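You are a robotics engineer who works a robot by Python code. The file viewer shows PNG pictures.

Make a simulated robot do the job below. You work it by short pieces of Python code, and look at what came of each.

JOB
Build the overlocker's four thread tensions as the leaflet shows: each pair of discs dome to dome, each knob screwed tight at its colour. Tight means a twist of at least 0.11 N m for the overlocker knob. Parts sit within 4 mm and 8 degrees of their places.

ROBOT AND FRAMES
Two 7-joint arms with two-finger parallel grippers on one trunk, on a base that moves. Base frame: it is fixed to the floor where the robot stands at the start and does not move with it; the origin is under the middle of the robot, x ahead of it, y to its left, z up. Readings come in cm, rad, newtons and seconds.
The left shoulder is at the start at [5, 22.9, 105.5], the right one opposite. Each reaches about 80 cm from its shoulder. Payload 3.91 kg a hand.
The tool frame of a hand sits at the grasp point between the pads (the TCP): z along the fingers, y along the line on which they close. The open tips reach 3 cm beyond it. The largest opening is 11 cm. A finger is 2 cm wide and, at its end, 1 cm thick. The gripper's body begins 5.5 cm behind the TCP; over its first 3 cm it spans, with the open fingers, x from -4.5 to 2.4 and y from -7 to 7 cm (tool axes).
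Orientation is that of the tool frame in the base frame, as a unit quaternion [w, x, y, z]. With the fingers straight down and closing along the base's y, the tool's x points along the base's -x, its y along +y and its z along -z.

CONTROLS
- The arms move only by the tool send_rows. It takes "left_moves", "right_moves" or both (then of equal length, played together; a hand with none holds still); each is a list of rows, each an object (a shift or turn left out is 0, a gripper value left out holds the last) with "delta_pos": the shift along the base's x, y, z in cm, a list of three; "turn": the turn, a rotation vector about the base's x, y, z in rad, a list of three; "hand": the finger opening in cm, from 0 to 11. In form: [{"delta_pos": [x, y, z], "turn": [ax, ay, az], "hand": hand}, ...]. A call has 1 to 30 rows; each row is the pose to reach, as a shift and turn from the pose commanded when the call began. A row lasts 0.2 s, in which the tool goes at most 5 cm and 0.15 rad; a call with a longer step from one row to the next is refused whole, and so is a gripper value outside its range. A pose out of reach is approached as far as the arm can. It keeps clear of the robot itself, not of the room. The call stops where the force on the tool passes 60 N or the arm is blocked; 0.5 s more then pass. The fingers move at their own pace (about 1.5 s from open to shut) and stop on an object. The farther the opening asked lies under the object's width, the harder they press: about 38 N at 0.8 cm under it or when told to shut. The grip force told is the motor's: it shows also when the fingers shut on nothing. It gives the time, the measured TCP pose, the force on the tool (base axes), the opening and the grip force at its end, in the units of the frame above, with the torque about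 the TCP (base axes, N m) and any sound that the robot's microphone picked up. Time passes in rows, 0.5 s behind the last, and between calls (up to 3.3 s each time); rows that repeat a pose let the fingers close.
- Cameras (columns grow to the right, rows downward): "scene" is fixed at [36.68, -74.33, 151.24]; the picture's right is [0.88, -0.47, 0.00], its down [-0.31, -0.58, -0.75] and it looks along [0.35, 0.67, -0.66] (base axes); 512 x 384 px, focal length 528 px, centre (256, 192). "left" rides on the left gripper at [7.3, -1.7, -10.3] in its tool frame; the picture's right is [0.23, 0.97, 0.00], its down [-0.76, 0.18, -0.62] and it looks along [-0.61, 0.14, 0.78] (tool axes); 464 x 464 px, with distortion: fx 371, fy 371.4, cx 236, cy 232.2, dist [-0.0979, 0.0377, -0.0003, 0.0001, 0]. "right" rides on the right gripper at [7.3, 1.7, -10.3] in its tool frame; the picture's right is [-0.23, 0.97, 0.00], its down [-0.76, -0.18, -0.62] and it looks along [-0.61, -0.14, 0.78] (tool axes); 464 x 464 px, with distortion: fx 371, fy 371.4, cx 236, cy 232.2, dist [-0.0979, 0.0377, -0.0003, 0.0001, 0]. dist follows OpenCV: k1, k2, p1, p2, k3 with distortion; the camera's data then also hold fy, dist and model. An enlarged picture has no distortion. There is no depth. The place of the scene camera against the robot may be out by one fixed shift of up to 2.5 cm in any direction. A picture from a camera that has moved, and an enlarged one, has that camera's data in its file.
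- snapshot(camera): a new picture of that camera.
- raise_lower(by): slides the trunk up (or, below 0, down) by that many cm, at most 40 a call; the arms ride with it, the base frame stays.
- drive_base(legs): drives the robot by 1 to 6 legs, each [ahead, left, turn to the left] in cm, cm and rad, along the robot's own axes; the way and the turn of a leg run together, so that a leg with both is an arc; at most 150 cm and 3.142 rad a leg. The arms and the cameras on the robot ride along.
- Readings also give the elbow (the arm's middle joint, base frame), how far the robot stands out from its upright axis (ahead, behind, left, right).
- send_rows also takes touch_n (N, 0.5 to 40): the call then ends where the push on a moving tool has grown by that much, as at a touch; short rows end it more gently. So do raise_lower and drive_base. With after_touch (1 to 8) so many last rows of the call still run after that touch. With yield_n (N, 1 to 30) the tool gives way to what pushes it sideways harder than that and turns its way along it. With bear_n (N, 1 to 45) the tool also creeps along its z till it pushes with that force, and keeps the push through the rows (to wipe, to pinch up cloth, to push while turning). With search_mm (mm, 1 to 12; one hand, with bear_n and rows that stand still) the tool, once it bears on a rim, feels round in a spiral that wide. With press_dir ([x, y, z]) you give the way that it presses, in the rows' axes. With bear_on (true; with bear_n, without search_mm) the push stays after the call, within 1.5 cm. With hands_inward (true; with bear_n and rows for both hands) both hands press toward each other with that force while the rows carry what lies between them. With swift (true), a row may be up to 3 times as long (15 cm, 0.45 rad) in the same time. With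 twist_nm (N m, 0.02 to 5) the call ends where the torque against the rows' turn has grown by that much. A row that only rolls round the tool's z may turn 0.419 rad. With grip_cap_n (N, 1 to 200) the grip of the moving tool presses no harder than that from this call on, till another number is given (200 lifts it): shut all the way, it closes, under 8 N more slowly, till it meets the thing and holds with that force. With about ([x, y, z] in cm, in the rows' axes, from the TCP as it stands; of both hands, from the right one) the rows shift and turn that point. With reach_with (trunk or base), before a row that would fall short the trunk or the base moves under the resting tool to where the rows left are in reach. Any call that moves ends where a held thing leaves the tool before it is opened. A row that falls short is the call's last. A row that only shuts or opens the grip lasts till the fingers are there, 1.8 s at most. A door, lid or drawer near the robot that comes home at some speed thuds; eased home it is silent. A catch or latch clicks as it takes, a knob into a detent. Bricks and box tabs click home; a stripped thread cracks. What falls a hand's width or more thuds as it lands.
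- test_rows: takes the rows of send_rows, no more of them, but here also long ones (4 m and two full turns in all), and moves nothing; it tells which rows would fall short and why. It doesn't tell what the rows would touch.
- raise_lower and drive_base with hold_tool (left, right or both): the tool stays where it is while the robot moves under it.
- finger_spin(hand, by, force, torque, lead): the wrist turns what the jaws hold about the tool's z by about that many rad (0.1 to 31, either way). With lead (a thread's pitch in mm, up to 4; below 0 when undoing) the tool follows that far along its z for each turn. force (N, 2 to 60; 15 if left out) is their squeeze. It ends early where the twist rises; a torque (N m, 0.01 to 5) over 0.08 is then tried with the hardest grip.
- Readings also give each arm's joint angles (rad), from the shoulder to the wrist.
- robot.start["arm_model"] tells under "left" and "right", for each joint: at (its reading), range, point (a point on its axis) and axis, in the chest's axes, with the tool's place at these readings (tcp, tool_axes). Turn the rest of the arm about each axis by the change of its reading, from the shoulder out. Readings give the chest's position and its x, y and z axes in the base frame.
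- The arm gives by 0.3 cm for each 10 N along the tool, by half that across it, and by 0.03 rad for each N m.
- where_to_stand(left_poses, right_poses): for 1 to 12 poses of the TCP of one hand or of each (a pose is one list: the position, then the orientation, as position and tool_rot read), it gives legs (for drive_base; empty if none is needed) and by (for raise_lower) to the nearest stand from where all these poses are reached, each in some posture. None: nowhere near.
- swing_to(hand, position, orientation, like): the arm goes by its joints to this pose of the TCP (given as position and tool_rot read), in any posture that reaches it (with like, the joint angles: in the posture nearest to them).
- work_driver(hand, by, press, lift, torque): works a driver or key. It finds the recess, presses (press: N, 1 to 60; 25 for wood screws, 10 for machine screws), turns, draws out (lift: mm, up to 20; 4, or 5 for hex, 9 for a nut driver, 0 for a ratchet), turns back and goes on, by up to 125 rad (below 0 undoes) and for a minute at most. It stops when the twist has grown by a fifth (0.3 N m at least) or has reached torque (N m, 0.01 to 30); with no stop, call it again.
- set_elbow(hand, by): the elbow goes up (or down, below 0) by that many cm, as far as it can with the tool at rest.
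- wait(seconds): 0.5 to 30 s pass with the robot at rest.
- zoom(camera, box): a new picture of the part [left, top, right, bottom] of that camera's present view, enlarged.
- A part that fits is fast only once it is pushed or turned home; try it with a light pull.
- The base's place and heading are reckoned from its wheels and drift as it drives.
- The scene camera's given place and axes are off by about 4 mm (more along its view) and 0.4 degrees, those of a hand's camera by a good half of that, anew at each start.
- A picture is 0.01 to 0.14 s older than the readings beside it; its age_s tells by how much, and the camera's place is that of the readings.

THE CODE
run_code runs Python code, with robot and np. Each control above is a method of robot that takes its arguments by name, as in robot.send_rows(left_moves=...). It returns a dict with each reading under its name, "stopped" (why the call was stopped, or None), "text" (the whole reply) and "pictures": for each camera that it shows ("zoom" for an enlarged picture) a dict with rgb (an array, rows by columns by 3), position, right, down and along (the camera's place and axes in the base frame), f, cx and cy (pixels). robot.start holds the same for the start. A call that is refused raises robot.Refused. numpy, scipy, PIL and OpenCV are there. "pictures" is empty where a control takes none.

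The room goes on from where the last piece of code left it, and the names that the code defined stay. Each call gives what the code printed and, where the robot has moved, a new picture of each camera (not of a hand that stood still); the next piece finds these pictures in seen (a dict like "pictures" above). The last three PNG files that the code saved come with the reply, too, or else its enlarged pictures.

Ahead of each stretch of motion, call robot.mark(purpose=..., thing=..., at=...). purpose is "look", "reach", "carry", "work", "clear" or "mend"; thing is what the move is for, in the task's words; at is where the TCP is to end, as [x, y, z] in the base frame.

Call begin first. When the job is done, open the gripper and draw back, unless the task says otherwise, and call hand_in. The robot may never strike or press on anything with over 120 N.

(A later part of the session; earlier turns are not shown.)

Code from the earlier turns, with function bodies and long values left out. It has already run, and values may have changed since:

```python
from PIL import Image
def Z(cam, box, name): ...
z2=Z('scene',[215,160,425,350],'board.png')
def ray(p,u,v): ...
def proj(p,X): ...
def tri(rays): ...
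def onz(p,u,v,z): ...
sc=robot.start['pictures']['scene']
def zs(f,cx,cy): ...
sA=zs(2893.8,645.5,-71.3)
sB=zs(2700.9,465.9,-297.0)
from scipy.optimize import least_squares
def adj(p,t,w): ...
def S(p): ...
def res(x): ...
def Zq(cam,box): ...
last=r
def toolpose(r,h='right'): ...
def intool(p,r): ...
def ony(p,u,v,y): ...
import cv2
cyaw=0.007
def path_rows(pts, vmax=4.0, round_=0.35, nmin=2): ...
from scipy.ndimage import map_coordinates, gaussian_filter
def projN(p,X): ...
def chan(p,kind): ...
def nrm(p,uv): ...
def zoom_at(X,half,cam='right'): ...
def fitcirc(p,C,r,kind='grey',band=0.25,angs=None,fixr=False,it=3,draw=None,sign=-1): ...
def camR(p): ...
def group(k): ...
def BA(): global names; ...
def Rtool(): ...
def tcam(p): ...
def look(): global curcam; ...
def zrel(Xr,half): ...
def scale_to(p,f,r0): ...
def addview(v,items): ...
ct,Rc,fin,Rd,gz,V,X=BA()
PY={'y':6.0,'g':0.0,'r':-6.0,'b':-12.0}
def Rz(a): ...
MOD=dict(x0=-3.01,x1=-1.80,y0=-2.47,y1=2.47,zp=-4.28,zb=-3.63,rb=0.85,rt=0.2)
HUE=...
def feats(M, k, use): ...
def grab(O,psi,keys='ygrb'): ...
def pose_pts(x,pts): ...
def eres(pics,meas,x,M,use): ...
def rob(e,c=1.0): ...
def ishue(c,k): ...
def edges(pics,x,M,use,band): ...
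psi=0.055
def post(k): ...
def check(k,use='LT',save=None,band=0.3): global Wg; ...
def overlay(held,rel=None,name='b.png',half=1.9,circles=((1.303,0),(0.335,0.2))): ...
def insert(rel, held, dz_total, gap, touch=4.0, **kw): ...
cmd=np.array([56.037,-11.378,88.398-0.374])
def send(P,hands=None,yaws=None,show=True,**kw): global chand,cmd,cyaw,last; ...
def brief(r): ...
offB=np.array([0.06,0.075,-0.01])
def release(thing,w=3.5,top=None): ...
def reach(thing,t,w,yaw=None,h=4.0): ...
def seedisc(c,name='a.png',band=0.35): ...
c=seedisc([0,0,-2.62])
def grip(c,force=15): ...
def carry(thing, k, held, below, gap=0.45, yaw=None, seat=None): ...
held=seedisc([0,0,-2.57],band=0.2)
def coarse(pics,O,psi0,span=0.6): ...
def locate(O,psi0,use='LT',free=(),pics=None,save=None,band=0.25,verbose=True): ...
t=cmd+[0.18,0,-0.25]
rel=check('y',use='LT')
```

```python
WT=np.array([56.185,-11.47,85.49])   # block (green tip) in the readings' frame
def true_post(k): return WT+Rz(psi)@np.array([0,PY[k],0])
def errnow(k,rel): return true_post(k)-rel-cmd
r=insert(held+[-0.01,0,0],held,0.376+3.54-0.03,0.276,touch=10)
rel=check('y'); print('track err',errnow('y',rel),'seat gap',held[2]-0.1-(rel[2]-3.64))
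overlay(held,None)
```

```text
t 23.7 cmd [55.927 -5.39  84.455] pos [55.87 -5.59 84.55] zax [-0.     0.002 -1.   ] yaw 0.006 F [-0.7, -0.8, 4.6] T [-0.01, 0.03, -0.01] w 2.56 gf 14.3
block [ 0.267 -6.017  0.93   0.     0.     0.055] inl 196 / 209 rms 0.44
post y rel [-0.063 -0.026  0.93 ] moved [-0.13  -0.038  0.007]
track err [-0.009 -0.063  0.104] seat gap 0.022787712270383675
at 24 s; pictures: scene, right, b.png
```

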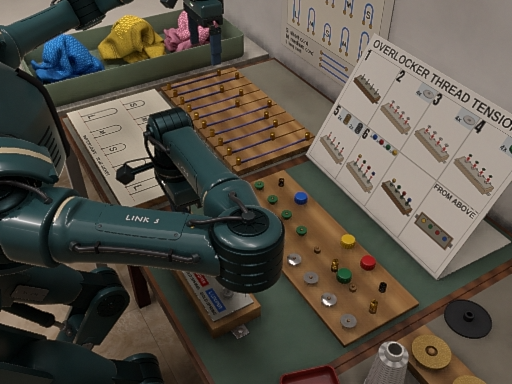

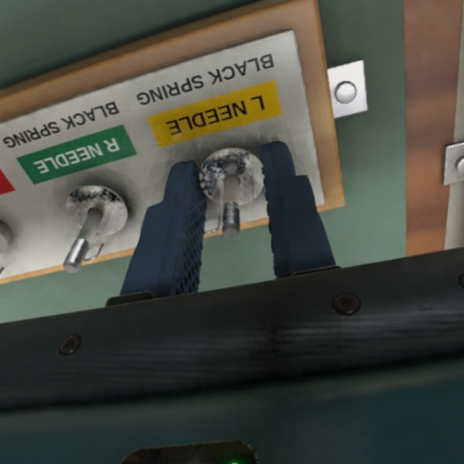

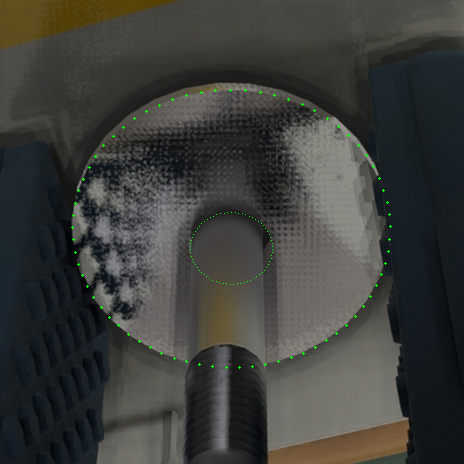

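```python
def dense_path(pts,round_=0.5):
    P=[np.array(p,float) for p in pts]; dense=[P[0]]
    for i in range(1,len(P)-1):
        a,b,c=P[i-1],P[i],P[i+1]
        p0=b+(a-b)*min(0.5,round_ if i==1 else 0.5); p1=b+(c-b)*min(0.5,round_ if i==len(P)-2 else 0.5)
        for t in np.linspace(0,1,16): dense.append((1-t)**2*p0+2*t*(1-t)*b+t*t*p1)
    dense.append(P[-1]); dense=np.array(dense)
    return dense,np.r_[0,np.cumsum(np.linalg.norm(np.diff(dense,axis=0),axis=1))]
def flow(pts,head=(0.8,2.0,3.2),tail=(2.8,1.7,1.0,0.55,0.35,0.2),vmax=4.0,nmid=0,round_=0.5):
    dense,s=dense_path(pts,round_); L=s[-1]; rest=L-sum(head)-sum(tail)
    n=max(nmid,int(np.ceil(max(rest,0)/vmax)))
    st=np.array(list(head)+[max(rest/n,min(head[-1],tail[0])) if n else 0]*n+list(tail)); st*=L/st.sum()
    u=np.cumsum(st); return np.array([np.interp(u,s,dense[:,k]) for k in range(3)]).T
ERR=np.array([0.0,-0.06,0.04])
def carry(thing,k,held,below,gap=0.45,yaw=None,seat=3.0,lift=None):
    t=true_post(k)-ERR-held+[0,0,below+gap]
    robot.mark(purpose='carry',thing=thing,at=[float(a) for a in (t-[0,0,gap+seat])])
    top=t[2]+2.8
    pts=[cmd,np.r_[cmd[:2],top],np.r_[t[:2],top],t]
    P=flow(pts); yaws=None
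    if yaw is not None:
        m=int(np.ceil(abs(yaw-cyaw)/0.3)); nm=0
        while len(P)-6<m: nm+=1; P=flow(pts,nmid=nm)
        n=len(P); m=n-6
        yaws=[cyaw+(yaw-cyaw)*np.clip((i-1)/m,0,1) for i in range(n)]
    return send(P,yaws=yaws)
def check(k,use='LT',save=None):
    look()
    x,_,_=locate(WT-np.array(last['right_position']),psi,use=use,save=save)
    rel=pose_pts(x,np.array([[0,PY[k],0]]))[0]
    print('post',k,'rel',rel,'track err',errnow(k,rel))
    return rel
Wg=WT.copy()
release('disc on the yellow post')
reach('dome-up disc for the red tension',np.r_[X['d4'][:2],X['d4'][2]+2.64]-offB,3.5)
c=seedisc([0,0,-2.62])
```

```text
t 28.1 cmd [ 71.231 -20.844  82.344] pos [ 71.18 -20.85  82.32] zax [ 0.  0. -1.] yaw 0.008 F [-0.8, -0.4, 0.2] T [-0.01, -0.01, -0.01] w 3.55 gf 0.0
disc [ 0.004  0.09  -2.626] 88 0.0044
at 28 s; pictures: scene, right, a.png
```

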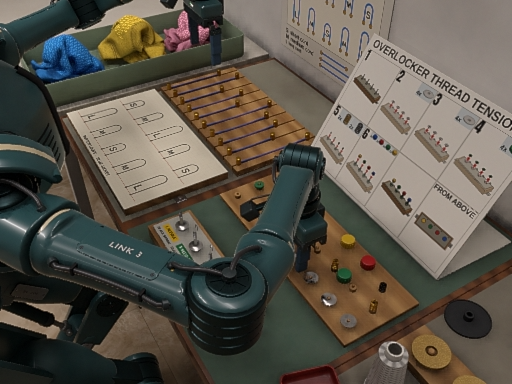

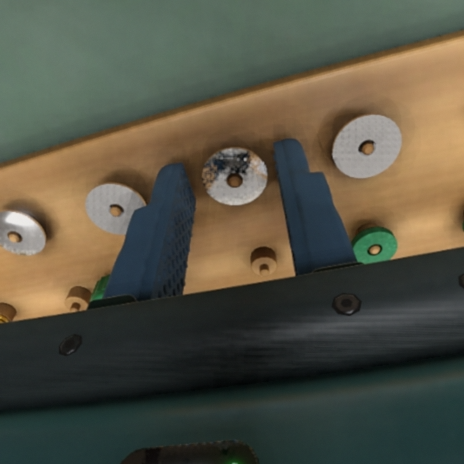

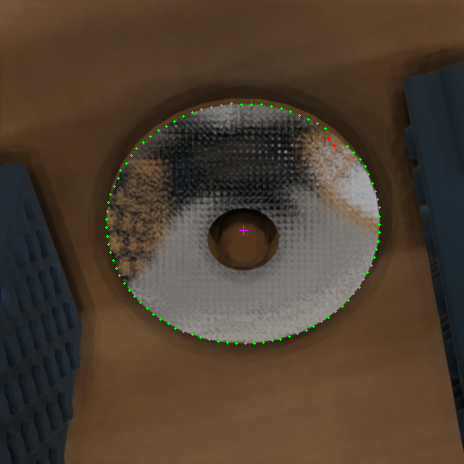

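```python
def grip(c,force=15,thr=0.11):
    if abs(c[1])>thr:
        t=cmd+[0,c[1],0]; r=send([t,t],hands=[None,0],grip_cap_n=force)
    else: r=send([cmd],hands=[0],grip_cap_n=force)
    look(); return r
grip(c)
held=seedisc([0,0,-2.62],band=0.2)
carry('dome-up disc onto the red post','r',held,0.1,seat=3.64)
rel=check('r'); print('err',rel-held)
overlay(held,rel)
```

```text
t 29.1 cmd [ 71.231 -20.844  82.344] pos [ 71.17 -20.85  82.31] zax [ 0.  0. -1.] yaw 0.008 F [-0.6, 0.6, -0.5] T [-0.04, 0.02, 0.0] w 2.55 gf 14.6
disc [ 0.019 -0.007 -2.633] 71 0.0065
t 31.8 cmd [ 56.496 -17.394  88.633] pos [ 56.32 -17.42  88.58] zax [ 0.  0. -1.] yaw 0.006 F [-1.1, 0.0, -0.2] T [-0.02, -0.01, -0.01] w 2.54 gf 14.3
block [-0.15   6.022 -3.133 -0.001  0.     0.054] inl 352 / 372 rms 0.50
post r rel [ 0.176  0.03  -3.127] track err [-0.157 -0.098 -0.016]
err [ 0.157  0.038 -0.494]
at 32 s; pictures: scene, right, a.png, b.png
```

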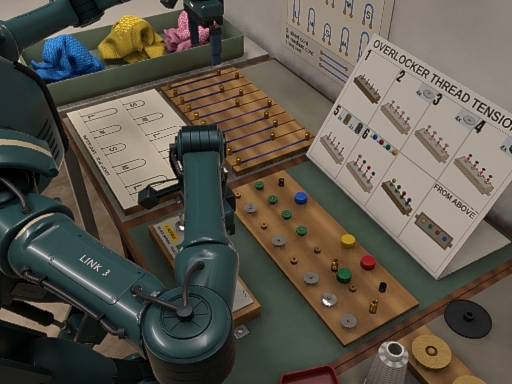

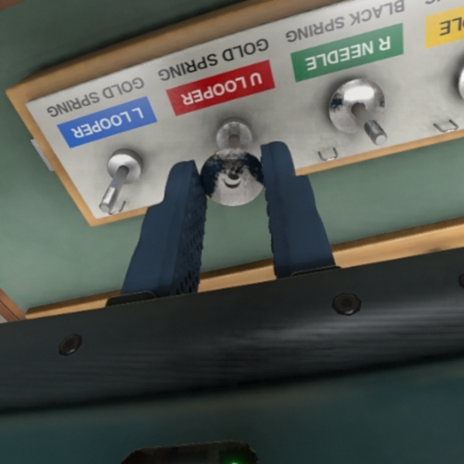

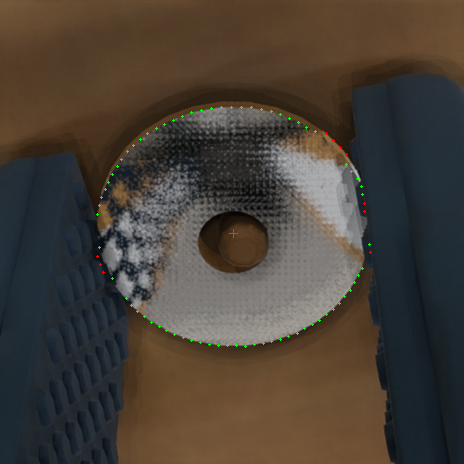

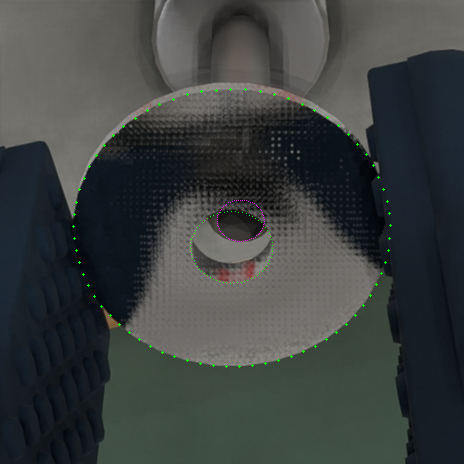

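```python
def insert(k,rel,held,dz_total,gap,touch=10.0,tau=1.7,**kw):
    e0=errnow(k,rel); base=cmd+np.r_[(rel-held)[:2],0]+np.r_[e0[:2],0]   # true xy wanted
    zs_=[max(gap-0.2,0.05)]; z=zs_[0]
    while z<min(gap+0.4,dz_total): z=min(z+0.2,dz_total); zs_.append(z)
    while z<dz_total-0.35: z=min(z+0.5,dz_total-0.2); zs_.append(z)
    if z<dz_total: zs_.append(dz_total)
    P=[]
    for i,z in enumerate(zs_):
        e=ERR+(e0-ERR)*np.exp(-(0.2*(i+1)+0.25)/tau)
        P.append(base-np.r_[e[:2],z])
    return send(P,touch_n=touch,**kw)
g=held[2]-0.1-rel[2]
r=insert('r',rel,held,g+3.64-0.09,g)
rel=check('r'); print('seat gap',held[2]-0.1-(rel[2]-3.64))
overlay(held,None)
```

```text
t 34.6 cmd [ 56.528 -17.386  84.689] pos [ 56.49 -17.36  84.6 ] zax [ 0.  0. -1.] yaw 0.008 F [0.2, -0.4, -0.3] T [0.0, 0.04, -0.01] w 2.54 gf 14.5
block [-0.32   5.931  0.767 -0.001  0.     0.056] inl 339 / 343 rms 0.37
post r rel [ 0.014 -0.06   0.772] track err [-0.028 -0.016  0.029]
seat gap 0.1354720637419744
at 35 s; pictures: scene, right, b.png
```

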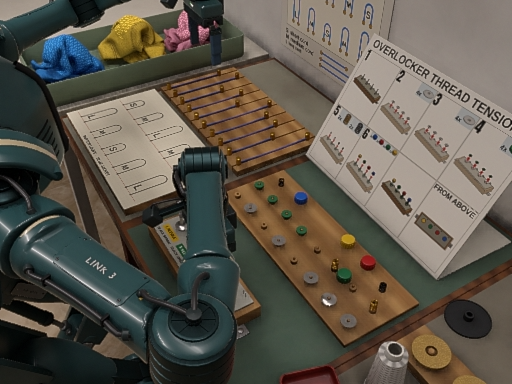

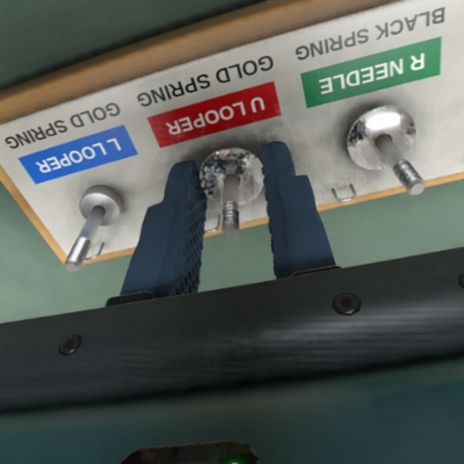

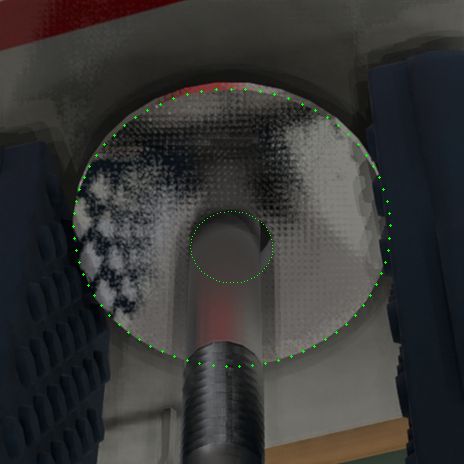

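```python
ERR=np.array([-0.01,-0.04,0.03])
step=(X['d5']-X['d1'])/4; print(step)
X['d6']=X['d4']+2*step; X['d7']=X['d5']+2*step
offB=np.array([0.05,0.0,0.0])
release('disc on the red post')
reach('dome-up disc for the blue tension',np.r_[X['d6'][:2],X['d6'][2]+2.63]-offB,3.5)
c=seedisc([0,0,-2.62])
```

```text
[ 0.289 -5.196  0.   ]
t 38.4 cmd [ 71.818 -31.161  82.324] pos [ 71.76 -31.12  82.28] zax [ 0.  0. -1.] yaw 0.008 F [0.6, 0.5, -0.5] T [-0.03, 0.02, -0.02] w 3.52 gf 0.1
disc [-0.015 -0.077 -2.538] 90 0.004
at 38 s; pictures: scene, right, a.png
```

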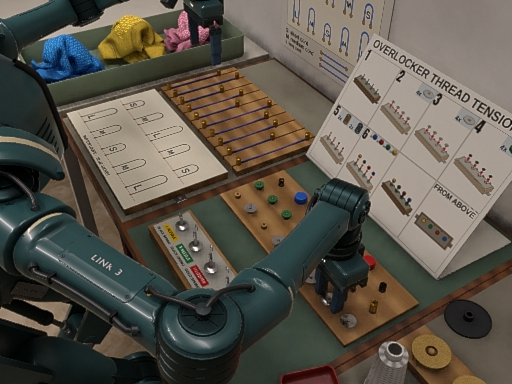

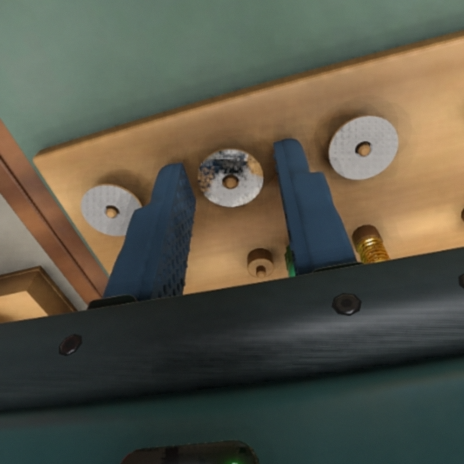

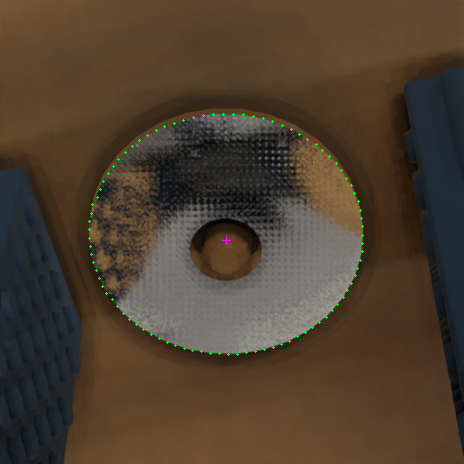

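```python
EH=np.array([-0.15,-0.07,0.0])   # the arm's usual error at the end of a carry
def carry(thing,k,held,below,gap=0.45,yaw=None,seat=3.0,up=2.8):
    t=true_post(k)-EH-held+[0,0,below+gap]
    robot.mark(purpose='carry',thing=thing,at=[float(a) for a in (t-[0,0,gap+seat])])
    top=t[2]+up
    pts=[cmd,np.r_[cmd[:2],top],np.r_[t[:2],top],t]
    P=flow(pts); yaws=None
    if yaw is not None:
        m=int(np.ceil(abs(yaw-cyaw)/0.3)); nm=0
        while len(P)-6<m: nm+=1; P=flow(pts,nmid=nm)
        n=len(P); m=n-6
        yaws=[cyaw+(yaw-cyaw)*np.clip((i-1)/m,0,1) for i in range(n)]
    return send(P,yaws=yaws)
grip(c)
held=seedisc([0,0,-2.56],band=0.2)
carry('dome-up disc onto the blue post','b',held,0.1,seat=3.64)
rel=check('b'); print('err',rel-held)
overlay(held,rel)
```

```text
t 39.4 cmd [ 71.818 -31.161  82.324] pos [ 71.75 -30.99  82.43] zax [ 0.  0. -1.] yaw 0.008 F [0.5, 0.1, -0.6] T [-0.02, 0.0, -0.02] w 2.55 gf 14.5
disc [-0.005 -0.005 -2.526] 65 0.0064
t 42.5 cmd [ 57.    -23.377  88.566] pos [ 56.88 -23.35  88.6 ] zax [ 0.  0. -1.] yaw 0.008 F [0.6, -0.2, -1.0] T [-0.01, 0.03, -0.01] w 2.55 gf 14.1
block [-0.728 11.914 -3.178 -0.001  0.     0.055] inl 234 / 254 rms 0.57
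post b rel [-0.066 -0.068 -3.171] track err [-0.09  -0.007  0.094]
err [-0.06  -0.063 -0.644]
at 42 s; pictures: scene, right, a.png, b.png
```

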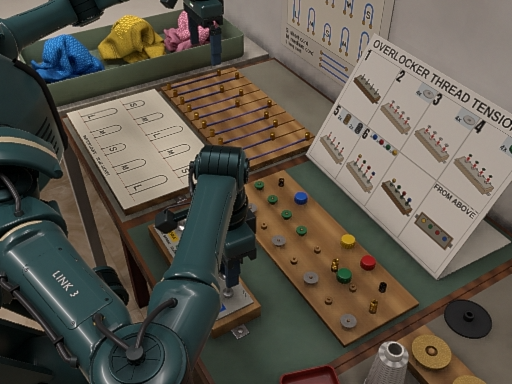

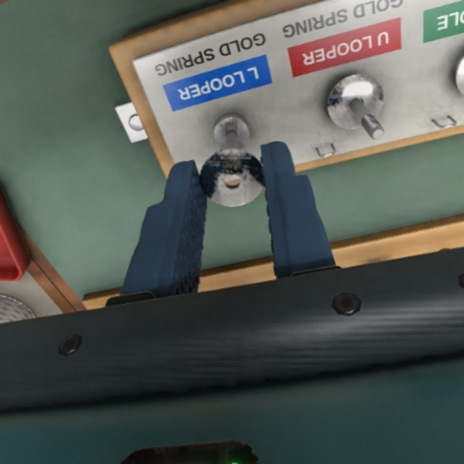

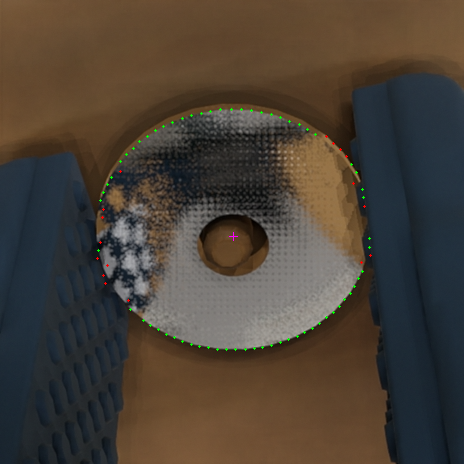

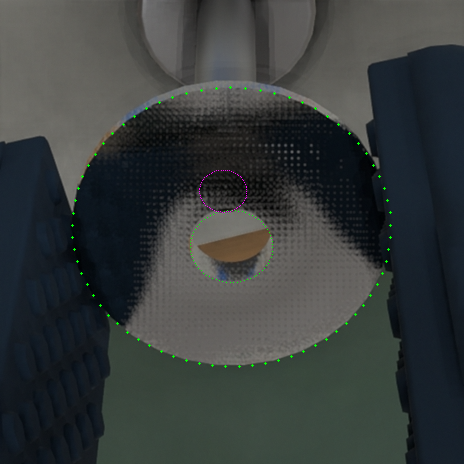

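```python
g=held[2]-0.1-rel[2]
r=insert('b',rel,held,g+3.64-0.05,g)
rel=check('b'); print('seat gap',held[2]-0.1-(rel[2]-3.64))
overlay(held,None)
```

```text
t 45.2 cmd [ 56.877 -23.414  84.432] pos [ 56.78 -23.44  84.46] zax [ 0.004 -0.004 -1.   ] yaw 0.006 F [2.7, -1.1, 2.6] T [-0.01, -0.05, 0.02] w 2.55 gf 14.8
block [-0.615 11.966  0.981  0.    -0.001  0.055] inl 218 / 229 rms 0.54
post b rel [ 0.044 -0.016  0.979] track err [-0.077 -0.023  0.079]
seat gap 0.035003903561585226
at 45 s; pictures: scene, right, b.png
```

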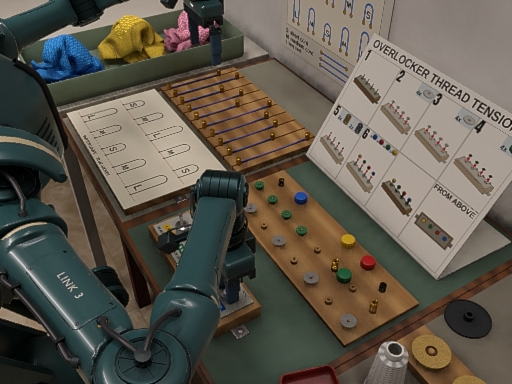

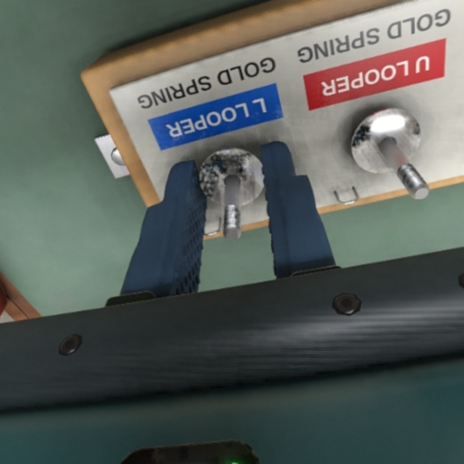

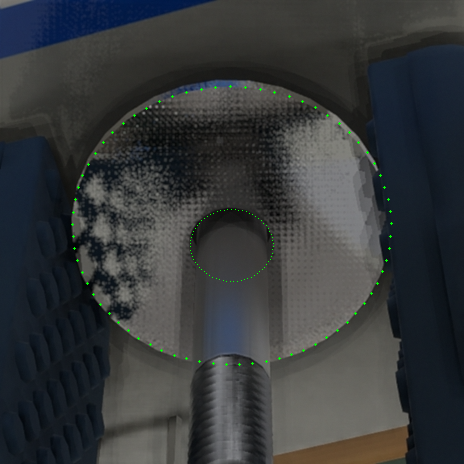

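```python
ERR=np.array([-0.03,-0.035,0.04]); EH=np.array([-0.13,-0.05,0.04])
release('disc on the blue post')
reach('dome-down disc for the blue tension',np.r_[X['d7'][:2],X['d7'][2]+2.72]-offB-[0,0.05,0],3.5)
c=seedisc([0,0,-2.66])
```

```text
t 49.2 cmd [ 72.101 -36.386  82.607] pos [ 72.04 -36.61  82.52] zax [ 0.002 -0.004 -1.   ] yaw 0.006 F [0.1, -1.4, 0.0] T [0.02, -0.02, 0.02] w 3.56 gf 0.1
disc [ 0.051  0.172 -2.612] 90 0.0054
at 49 s; pictures: scene, right, a.png
```

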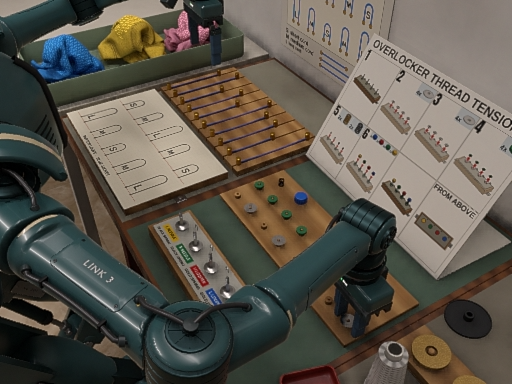

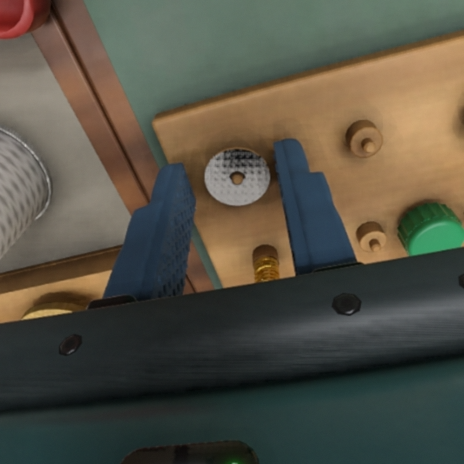

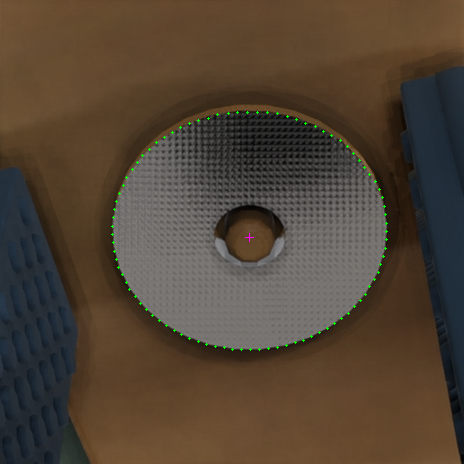

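```python
def grip(c,force=15,thr=0.11):
    if abs(c[1])>thr:
        t=cmd+[0,0.7*c[1],0]; r=send([t,t],hands=[None,0],grip_cap_n=force)
    else: r=send([cmd],hands=[0],grip_cap_n=force)
    look(); return r
grip(c)
held=seedisc([0.03,0,-2.62],band=0.2)
carry('dome-down disc onto the blue post','b',held,0.32,seat=3.32)
rel=check('b'); print('err',rel-held)
DN=((1.303,0),(0.335,0.0))
overlay(held,rel,circles=DN)
```

```text
t 50.6 cmd [ 72.101 -36.266  82.607] pos [ 71.99 -36.42  82.7 ] zax [ 0.004 -0.004 -1.   ] yaw 0.006 F [0.0, 0.6, 0.2] T [0.0, 0.0, 0.0] w 2.52 gf 13.8
disc [ 0.055 -0.027 -2.72 ] 72 0.0075
t 53.5 cmd [ 56.92  -23.375  88.94 ] pos [ 57.   -23.49  88.84] zax [ 0.  0. -1.] yaw 0.008 F [0.1, 0.4, 0.9] T [0.0, 0.02, -0.02] w 2.52 gf 14.0
block [-0.785 12.021 -3.419 -0.    -0.     0.055] inl 231 / 250 rms 0.60
post b rel [-0.123  0.039 -3.414] track err [ 0.048 -0.116 -0.036]
err [-0.178  0.066 -0.694]
at 54 s; pictures: scene, right, a.png, b.png
```

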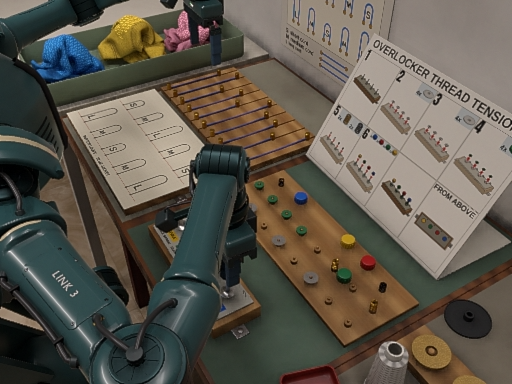

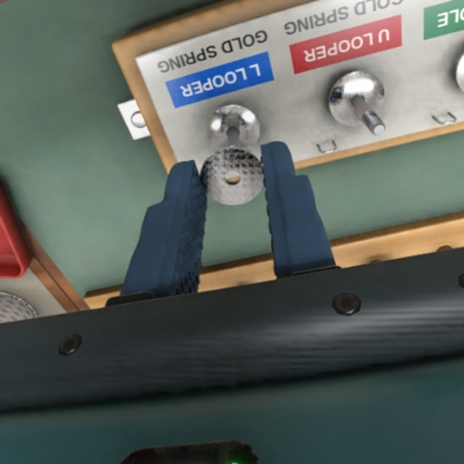

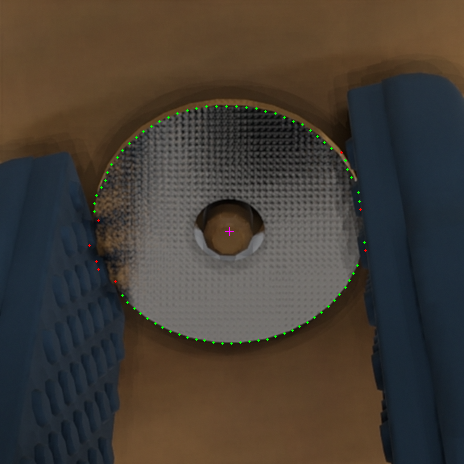

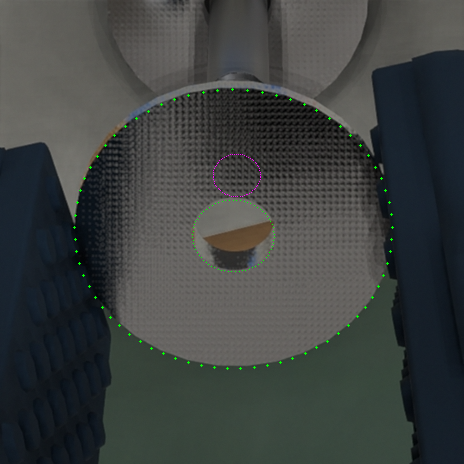

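```python
g=held[2]-0.32-rel[2]
r=insert('b',rel,held,g+3.32-0.05,g)
rel=check('b'); print('seat gap',held[2]-0.32-(rel[2]-3.32))
overlay(held,None,circles=DN)
```

```text
STOPPED stopped in row 11 (right hand): the held thing left the tool; the commanded pose is now th
t 56.1 cmd [ 56.797 -23.366  85.87 ] pos [ 56.76 -23.45  85.87] zax [ 0.002  0.004 -1.   ] yaw 0.010 F [-0.6, 3.0, 0.4] T [0.03, 0.0, -0.01] w 1.03 gf 1.5
block [-0.567 11.84  -0.442 -0.001 -0.     0.055] inl 220 / 228 rms 0.50
post b rel [ 0.096 -0.142 -0.435] track err [-0.048  0.056  0.056]
seat gap 0.7153959048371652
at 58 s; pictures: scene, right, b.png
```

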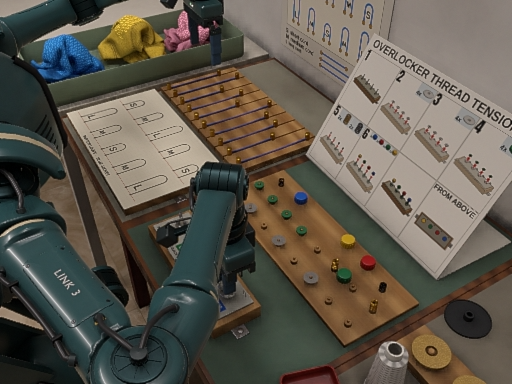

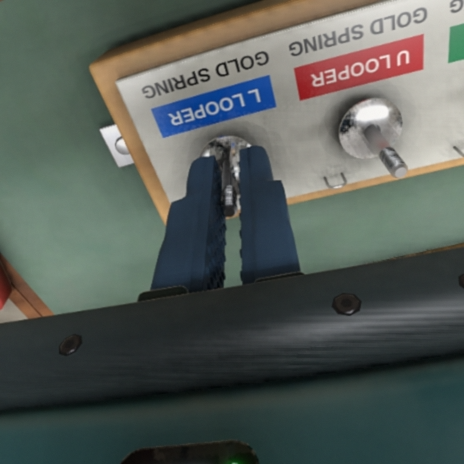

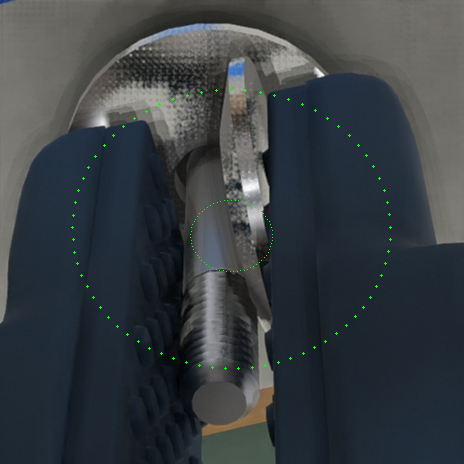

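```python
print(last['text'])
pz=zrel([0.1,0,-2.2],1.6); Image.fromarray(pz['rgb']).save('a.png')
pz2=zrel([0.1,0,-3.2],3.2); Image.fromarray(pz2['rgb']).save('b.png')
zz=Z('scene',[200,262,264,314],'c.png')
```

```text
t: 56.1
left_position: [77.5, 31.0, 98.94]
left_tool_rot: [0.0, -0.004, 1.0, 0.0]
left_contact_force: [0.6, -0.5, -1.0]
left_wrist_torque: [0.01, 0.01, 0.03]
left_gripper_width: 11.01
left_finger_force: 0.0
left_joint angles: [1.492, 0.665, -1.098, 1.4, 1.428, -1.976, 0.691]
left_elbow: [54.68, 46.85, 106.36]
right_position: [56.76, -23.45, 85.87]
right_tool_rot: [0.001, -0.005, 1.0, 0.002]
right_contact_force: [-0.6, 3.0, 0.4]
right_wrist_torque: [0.03, 0.0, -0.01]
right_gripper_width: 1.03
right_finger_force: 1.5
right_joint angles: [1.318, 1.374, -1.396, 2.323, -1.655, 1.548, -2.197]
right_elbow: [37.56, -46.89, 105.52]
right joints allow a turn about the tool's z of: [5.061, -0.698]
trunk travel left (down, up): [-29.3, 21.0]
robot x, y, heading: [24.46, 6.09, 0.007]
stands out: [57.9, 29.5, 48.0, 59.2]
chest position: [24.46, 5.98, 107.37]
chest axes: [[1.0, 0.0065, 0.0001], [-0.0065, 1.0, -0.0006], [-0.0001, 0.0006, 1.0]]
stopped in row 11 (right hand): the held thing left the tool; the commanded pose is now the measured one
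c.png (384, 512, 3) {'position': array([ 36.68, -74.33, 151.24]), 'right': array([ 0.884, -0.467,  0.   ]), 'down': array([-0.307, -0.581, -0.754]), 'along': array([ 0.352,  0.667, -0.657]), 'f': 3895.5, 'cx': 433.2, 'cy': -516.9, 'age_s': 0.077, 'rgb': None}
at 60 s; pictures: a.png, b.png, c.png
```

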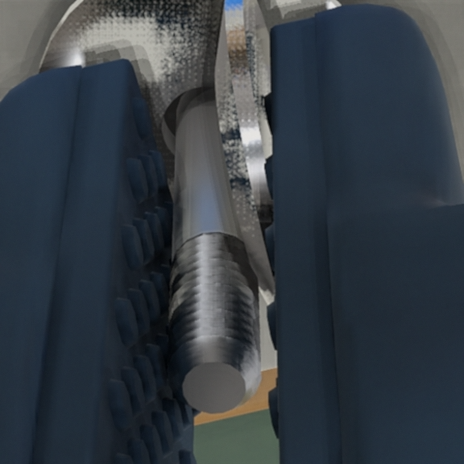

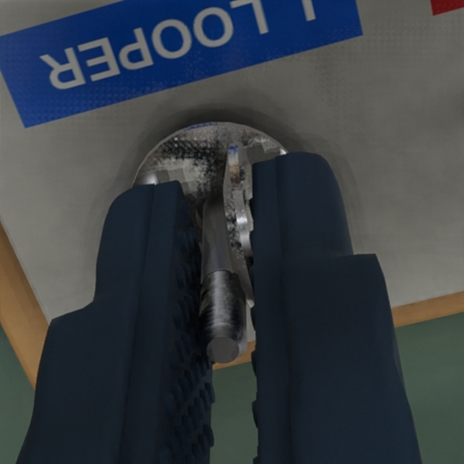

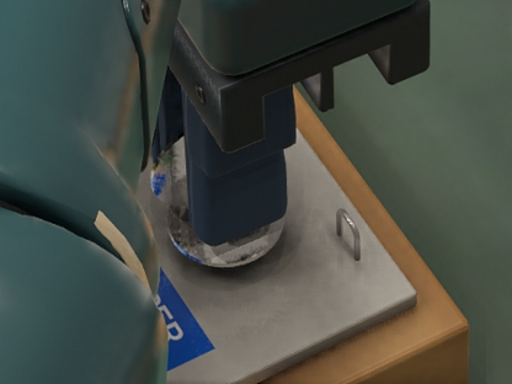

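```python
pv=zrel([0.0,0.3,-2.5],1.7); Image.fromarray(pv['rgb']).save('a.png')
def discpts(C,n):
    n=np.array(n,float)/np.linalg.norm(n); a=np.cross(n,[1,0,0]);a/=np.linalg.norm(a);b=np.cross(n,a)
    an=np.linspace(0,2*np.pi,90)[:,None]; ring=np.cos(an)*a+np.sin(an)*b
    return [C+1.303*ring,C+1.303*ring+0.12*n,C+0.335*ring+0.32*n]   # flat-side rim, dome-side rim, apex ring
im=pv['rgb'].copy()
for pts,col in zip(discpts(np.array([-0.1,0.42,-2.47]),[0,-1,0.05]),[(0,255,0),(255,255,0),(255,0,255)]):
    for q in projN(pv,pts): cv2.circle(im,(int(q[0]),int(q[1])),0,col,-1)
Image.fromarray(im).save('b.png')
for u,v in [(233,147),(253,303)]:
    o,d=ray(pz2,u,v); print(o+d*(-2.47-o[2])/d[2])
print(rel)
```

```text
[-1.52   0.368 -2.47 ]
[ 0.802  0.124 -2.47 ]
[ 0.096 -0.142 -0.435]
at 62 s; pictures: a.png, b.png
```

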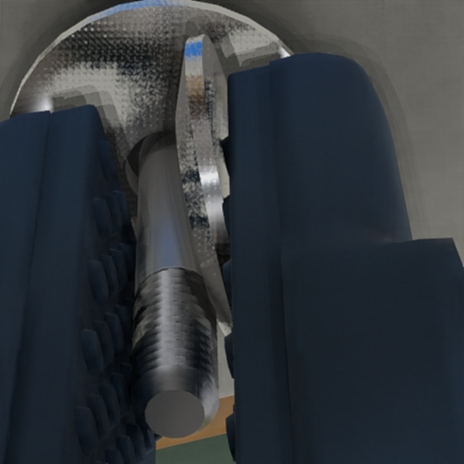

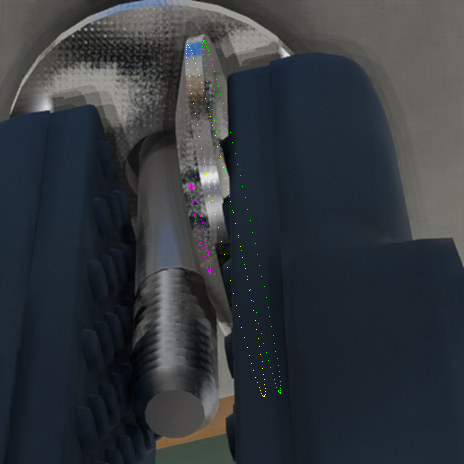

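```python
cmd=np.array([56.76,-23.45,85.87])
robot.mark(purpose='mend',thing='the disc that turned on edge beside the blue post',at=[55.1,-23.2,85.9])
c0=cmd.copy()
P=[c0]+[c0+d for d in ([-0.3,-0.02,0],[-0.6,-0.05,0],[-0.9,-0.08,0],[-1.15,-0.04,0],[-1.4,0.1,0],[-1.6,0.22,0],[-1.6,0.25,0])]
r=send(P,hands=[0]*len(P),grip_cap_n=8)
look()
pv=zrel([0.0,0.0,-2.8],2.2); Image.fromarray(pv['rgb']).save('a.png')
zz=Z('scene',[196,262,260,314],'c.png')
```

```text
t 64.5 cmd [ 55.16 -23.2   85.87] pos [ 55.15 -23.21  85.96] zax [-0.002 -0.    -1.   ] yaw 0.004 F [-0.6, 0.8, 3.6] T [0.01, 0.03, 0.0] w 0.28 gf 7.3
c.png (384, 512, 3) {'position': array([ 36.68, -74.33, 151.24]), 'right': array([ 0.884, -0.467,  0.   ]), 'down': array([-0.307, -0.581, -0.754]), 'along': array([ 0.352,  0.667, -0.657]), 'f': 3895.5, 'cx': 462.8, 'cy': -516.9, 'age_s': 0.053, 'rgb': None}
at 65 s; pictures: scene, right, a.png, c.png
```

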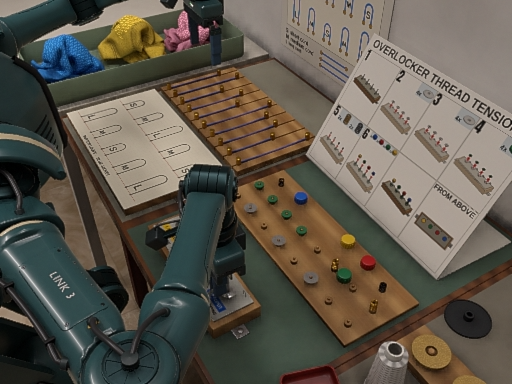

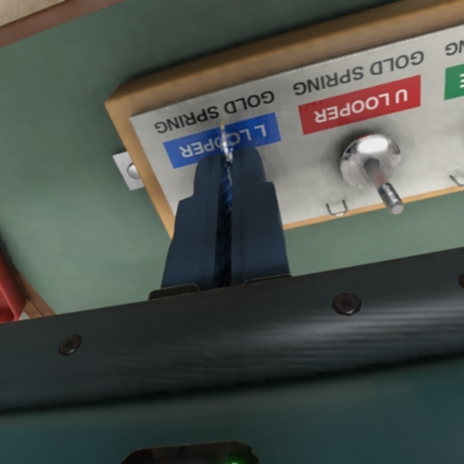

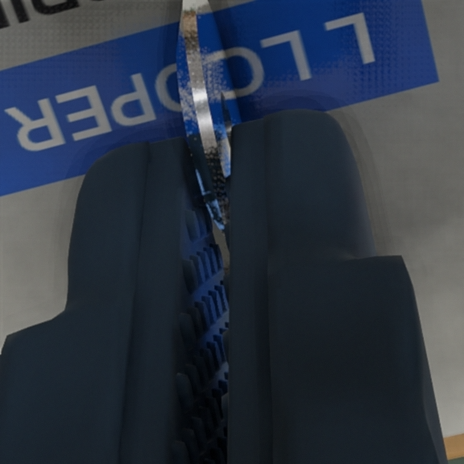

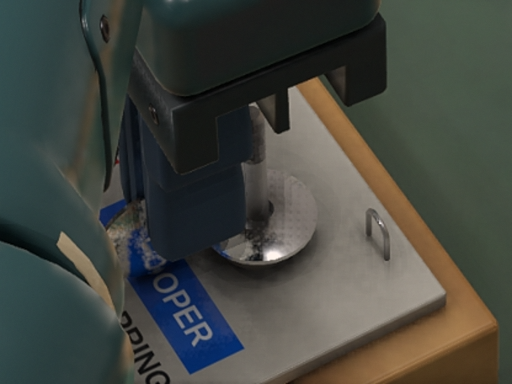

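```python
pv=zrel([-0.7,0.0,-3.4],2.0); Image.fromarray(pv['rgb']).save('a.png')
rel=check('b')
im=pv['rgb'].copy()
Cd=np.array([-0.85,0.13,rel[2]-4.3+1.3])
for pts,col in zip(discpts(Cd,[0,-1,0.0]),[(0,255,0),(255,255,0),(255,0,255)]):
    for q in projN(pv,pts): cv2.circle(im,(int(q[0]),int(q[1])),0,col,-1)
Image.fromarray(im).save('b.png')
im=zz['rgb'].copy(); Pt=true_post('b')-rel
for pts,col in zip(discpts(Cd+Pt+[-0.03,-0.16,0.1],[0,-1,0.0]),[(0,255,0),(255,255,0),(255,0,255)]):
    for q in projN(S(zz),pts): cv2.circle(im,(int(q[0]),int(q[1])),0,col,-1)
q=proj(S(zz),true_post('b')+[-0.03,-0.16,0.1]-[0,0,3.32]);cv2.circle(im,(int(q[0]),int(q[1])),3,(255,0,0),-1)
Image.fromarray(im).save('c.png')
```

```text
block [ 1.003 11.783 -0.462 -0.    -0.     0.053] inl 210 / 228 rms 0.68
post b rel [ 1.636 -0.2   -0.461] track err [ 0.049 -0.051  0.081]
at 65 s; pictures: a.png, b.png, c.png
```

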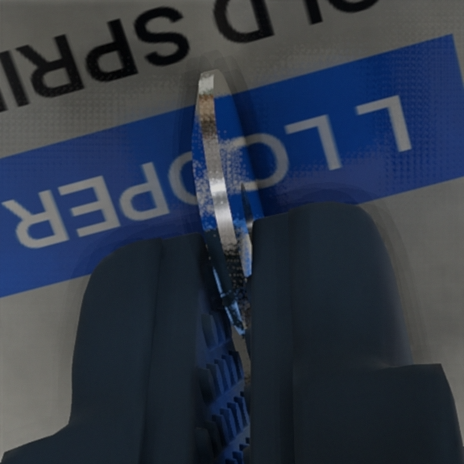

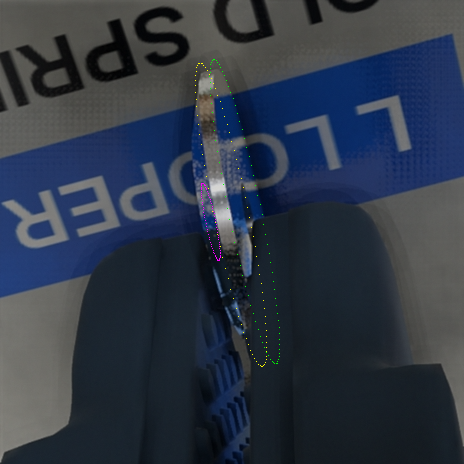

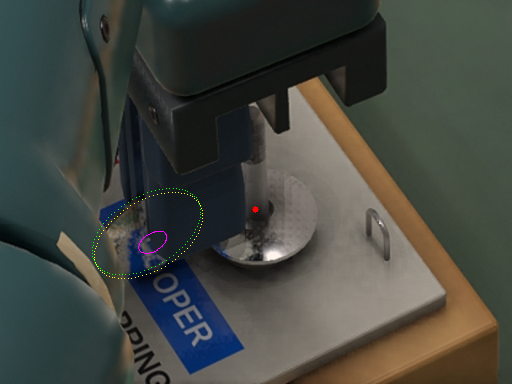

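```python
Pt=true_post('b')-rel
pc=zrel(np.array([56.3,-28.9,78.3])-Pt,2.2); Image.fromarray(pc['rgb']).save('a.png')
zc_=Z('scene',[218,312,262,345],'b.png')
print(robot.test_rows(right_moves=[{'delta_pos':[3,0,6]},{'delta_pos':[9.5,2,3],'turn':[0.52,0,0]},{'delta_pos':[9.5,2,-3.7],'turn':[0.52,0,0]}])['text'])
```

```text
b.png (384, 512, 3) {'position': array([ 36.68, -74.33, 151.24]), 'right': array([ 0.884, -0.467,  0.   ]), 'down': array([-0.307, -0.581, -0.754]), 'along': array([ 0.352,  0.667, -0.657]), 'f': 6138.4, 'cx': 442.2, 'cy': -1396.4, 'age_s': 0.053, 'rgb': None}
every row is in reach
at 65 s; pictures: scene, a.png, b.png
```

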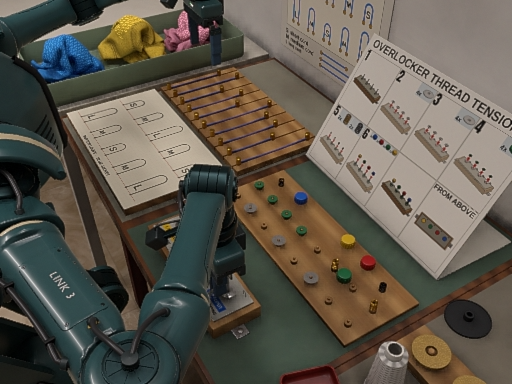

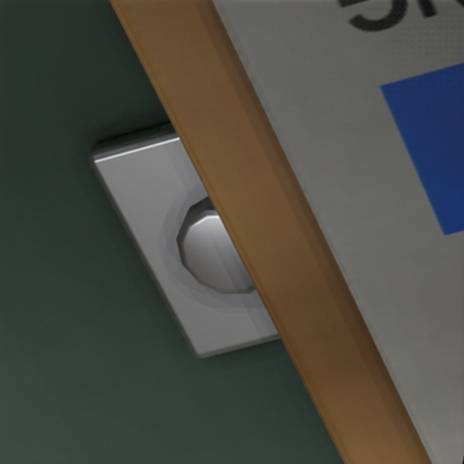

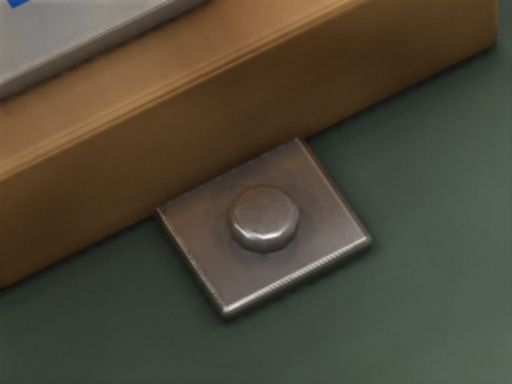

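```python
def Sx(p):
    q=S(p); q['position']=q['position']-np.array([-0.03,-0.16,0.1]); return q
def Hw(p,Pt):
    q=dict(p); q['position']=p['position']+Pt; return q
print(tri([ray(Sx(zc_),226,309),ray(Hw(pc,Pt),93,160)]))
print(tri([ray(Sx(zc_),368,238),ray(Hw(pc,Pt),201,355)]))
print('tip check',proj(Sx(sB),true_post('b')),proj(Sx(sB),true_post('r')),proj(Sx(sA),true_post('g')),proj(Sx(sA),true_post('y')))
for u,v in [(0,289),(497,42)]: print('block foot',onz(Sx(zc_),u,v,78.1))
print('board edge',onz(Sx(z2),54,73,78.8),onz(Sx(z2),305,372,78.8),onz(Sx(z2),456,290,78.8))
print('cone top',[onz(Sx(sc),393,352,z) for z in (86,88,90,92)])
```

```text
(array([ 55.26 , -29.963,  78.183]), [np.float64(0.010728886923483501), np.float64(0.010728886923461238)])
(array([ 57.527, -29.833,  78.145]), [np.float64(0.0037503681030018367), np.float64(0.003750368102989689)])
tip check [318.73  139.891] [231.17   17.218] [308.093 144.993] [229.123  34.353]
block foot [ 52.673 -28.175  78.1  ]
block foot [ 60.67  -27.753  78.1  ]
board edge [66.949  1.945 78.8  ] [ 69.529 -39.026  78.8  ] [ 85.171 -38.409  78.8  ]
cone top [array([ 71.452, -46.72 ,  86.   ]), array([ 70.35 , -47.557,  88.   ]), array([ 69.249, -48.393,  90.   ]), array([ 68.147, -49.23 ,  92.   ])]
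at 65 s; pictures: none, as the robot has not moved
```

```python
def sendT(P,turns,hands=None,**kw):
    global cmd,last
    rows=[]
    for i,p in enumerate(P):
        row={'delta_pos':[float(x) for x in np.array(p)-cmd],'turn':[float(x) for x in turns[i]]}
        if hands is not None and hands[i] is not None: row['hand']=float(hands[i])
        rows.append(row)
    r=robot.send_rows(right_moves=rows,**kw); last=r
    if r['stopped']: print('STOPPED',r['stopped']); cmd=np.array(r['right_position'],float)
    else: cmd=np.array(P[-1],float)
    brief(r); return r
t=np.array([65.0,-23.5,82.3])
robot.mark(purpose='mend',thing='the turned disc, laid dome down on the mat',at=list(map(float,t)))
P=flow([cmd,cmd+[-0.3,0,7.0],[65,-23.5,92.5],t],tail=(2.8,1.7,1.0,0.5,0.2))
n=len(P); fr=np.clip((np.arange(n)-2)/(n-6),0,1); print(P,fr)
r=sendT(P,[[0.52*a,0,0] for a in fr])
look()
pv=zrel([-0.7,1.7,-3.0],2.6); Image.fromarray(pv['rgb']).save('a.png')
```

```text
[[ 55.126 -23.2    86.669]
 [ 55.04  -23.2    88.667]
 [ 55.805 -23.226  91.653]
 [ 59.433 -23.335  92.691]
 [ 63.128 -23.445  91.78 ]
 [ 64.929 -23.498  88.497]
 [ 65.    -23.5    85.7  ]
 [ 65.    -23.5    84.   ]
 [ 65.    -23.5    83.   ]
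 [ 65.    -23.5    82.5  ]
 [ 65.    -23.5    82.3  ]] [0.  0.  0.  0.2 0.4 0.6 0.8 1.  1.  1.  1. ]
t 67.0 cmd [ 65.  -23.5  82.3] pos [ 65.08 -23.55  82.22] zax [ 0.004  0.499 -0.867] yaw 0.006 F [-0.1, 0.0, -0.4] T [0.01, 0.03, -0.02] w 0.28 gf 7.2
at 67 s; pictures: scene, right, a.png
```

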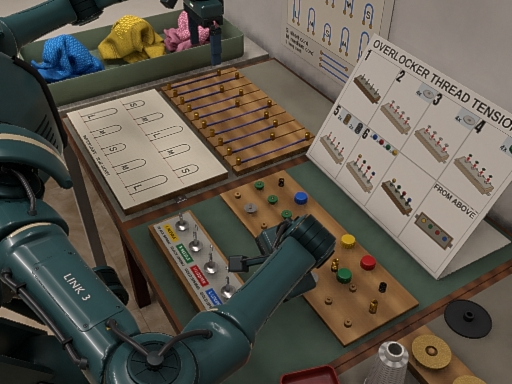

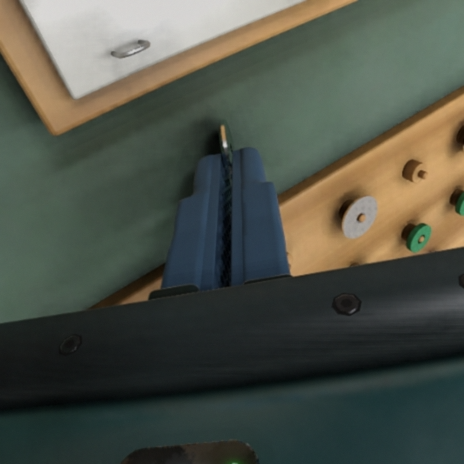

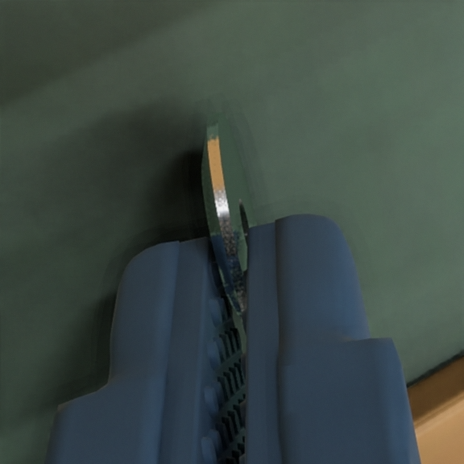

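```python
c0=cmd.copy()
ws=[0.8,1.4,2.0,2.6,3.2,3.8,4.0]
P=[c0+[0,-0.03*i,0.06*(i+1)] for i in range(7)]; T=[[0,0,0]]*7
e=np.array([64.3,-22.3,84.3])
for a,dz in ((0.2,0.7),(0.45,0.6),(0.7,0.4),(0.9,0.15),(1,0)):
    P.append(P[6]+(e-P[6])*a+[0,-0.5*np.sin(np.pi*a),dz]); T.append([-0.52*a,0,0]); ws.append(4.0)
r=sendT(P,T,hands=ws); chand=4.0
look()
pv=zrel([0,0,78.3-84.3],3.0); Image.fromarray(pv['rgb']).save('a.png')
```

```text
t 71.2 cmd [ 64.3 -22.3  84.3] pos [ 64.44 -22.42  84.23] zax [ 0.008 -0.002 -1.   ] yaw 0.004 F [-0.9, -0.3, -0.8] T [0.01, 0.01, -0.01] w 3.99 gf 0.2
at 71 s; pictures: scene, right, a.png
```

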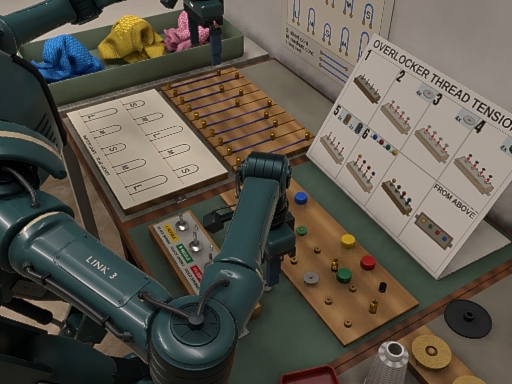

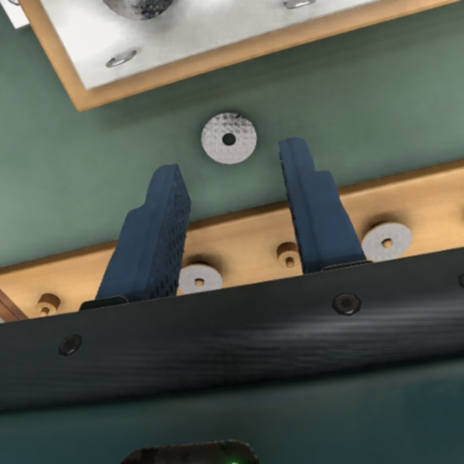

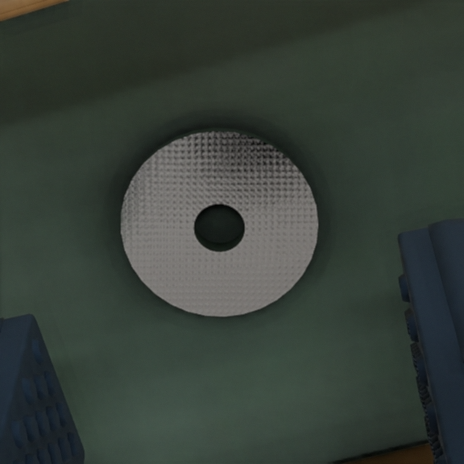

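```python
pv=zrel([0,0,-6.0],2.0); a=pv['rgb'].astype(float); ch=gaussian_filter((a[...,0]+5)/(a[...,1]+5),0.8); im=pv['rgb'].copy()
f=fitcirc(pv,[0,-0.1,-6.0],1.303,kind=ch,band=0.4,draw=im); cD=scale_to(pv,f,1.303); print(f,cD)
f2=fitcirc(pv,cD,0.335,kind='dark',band=0.1,draw=im); print('hole',f2)
Image.fromarray(im).save('a.png')
```

```text
{'C': array([-0.143, -0.159, -6.   ]), 'r': 1.2955, 'n': 90, 'rms': 0.0029, 'uv': array([213.21 , 223.939])} [-0.101 -0.171 -6.094]
hole {'C': array([-0.104, -0.17 , -6.094]), 'r': 0.3326, 'n': 90, 'rms': 0.0014, 'uv': array([213.202, 223.67 ])}
at 71 s; pictures: a.png
```

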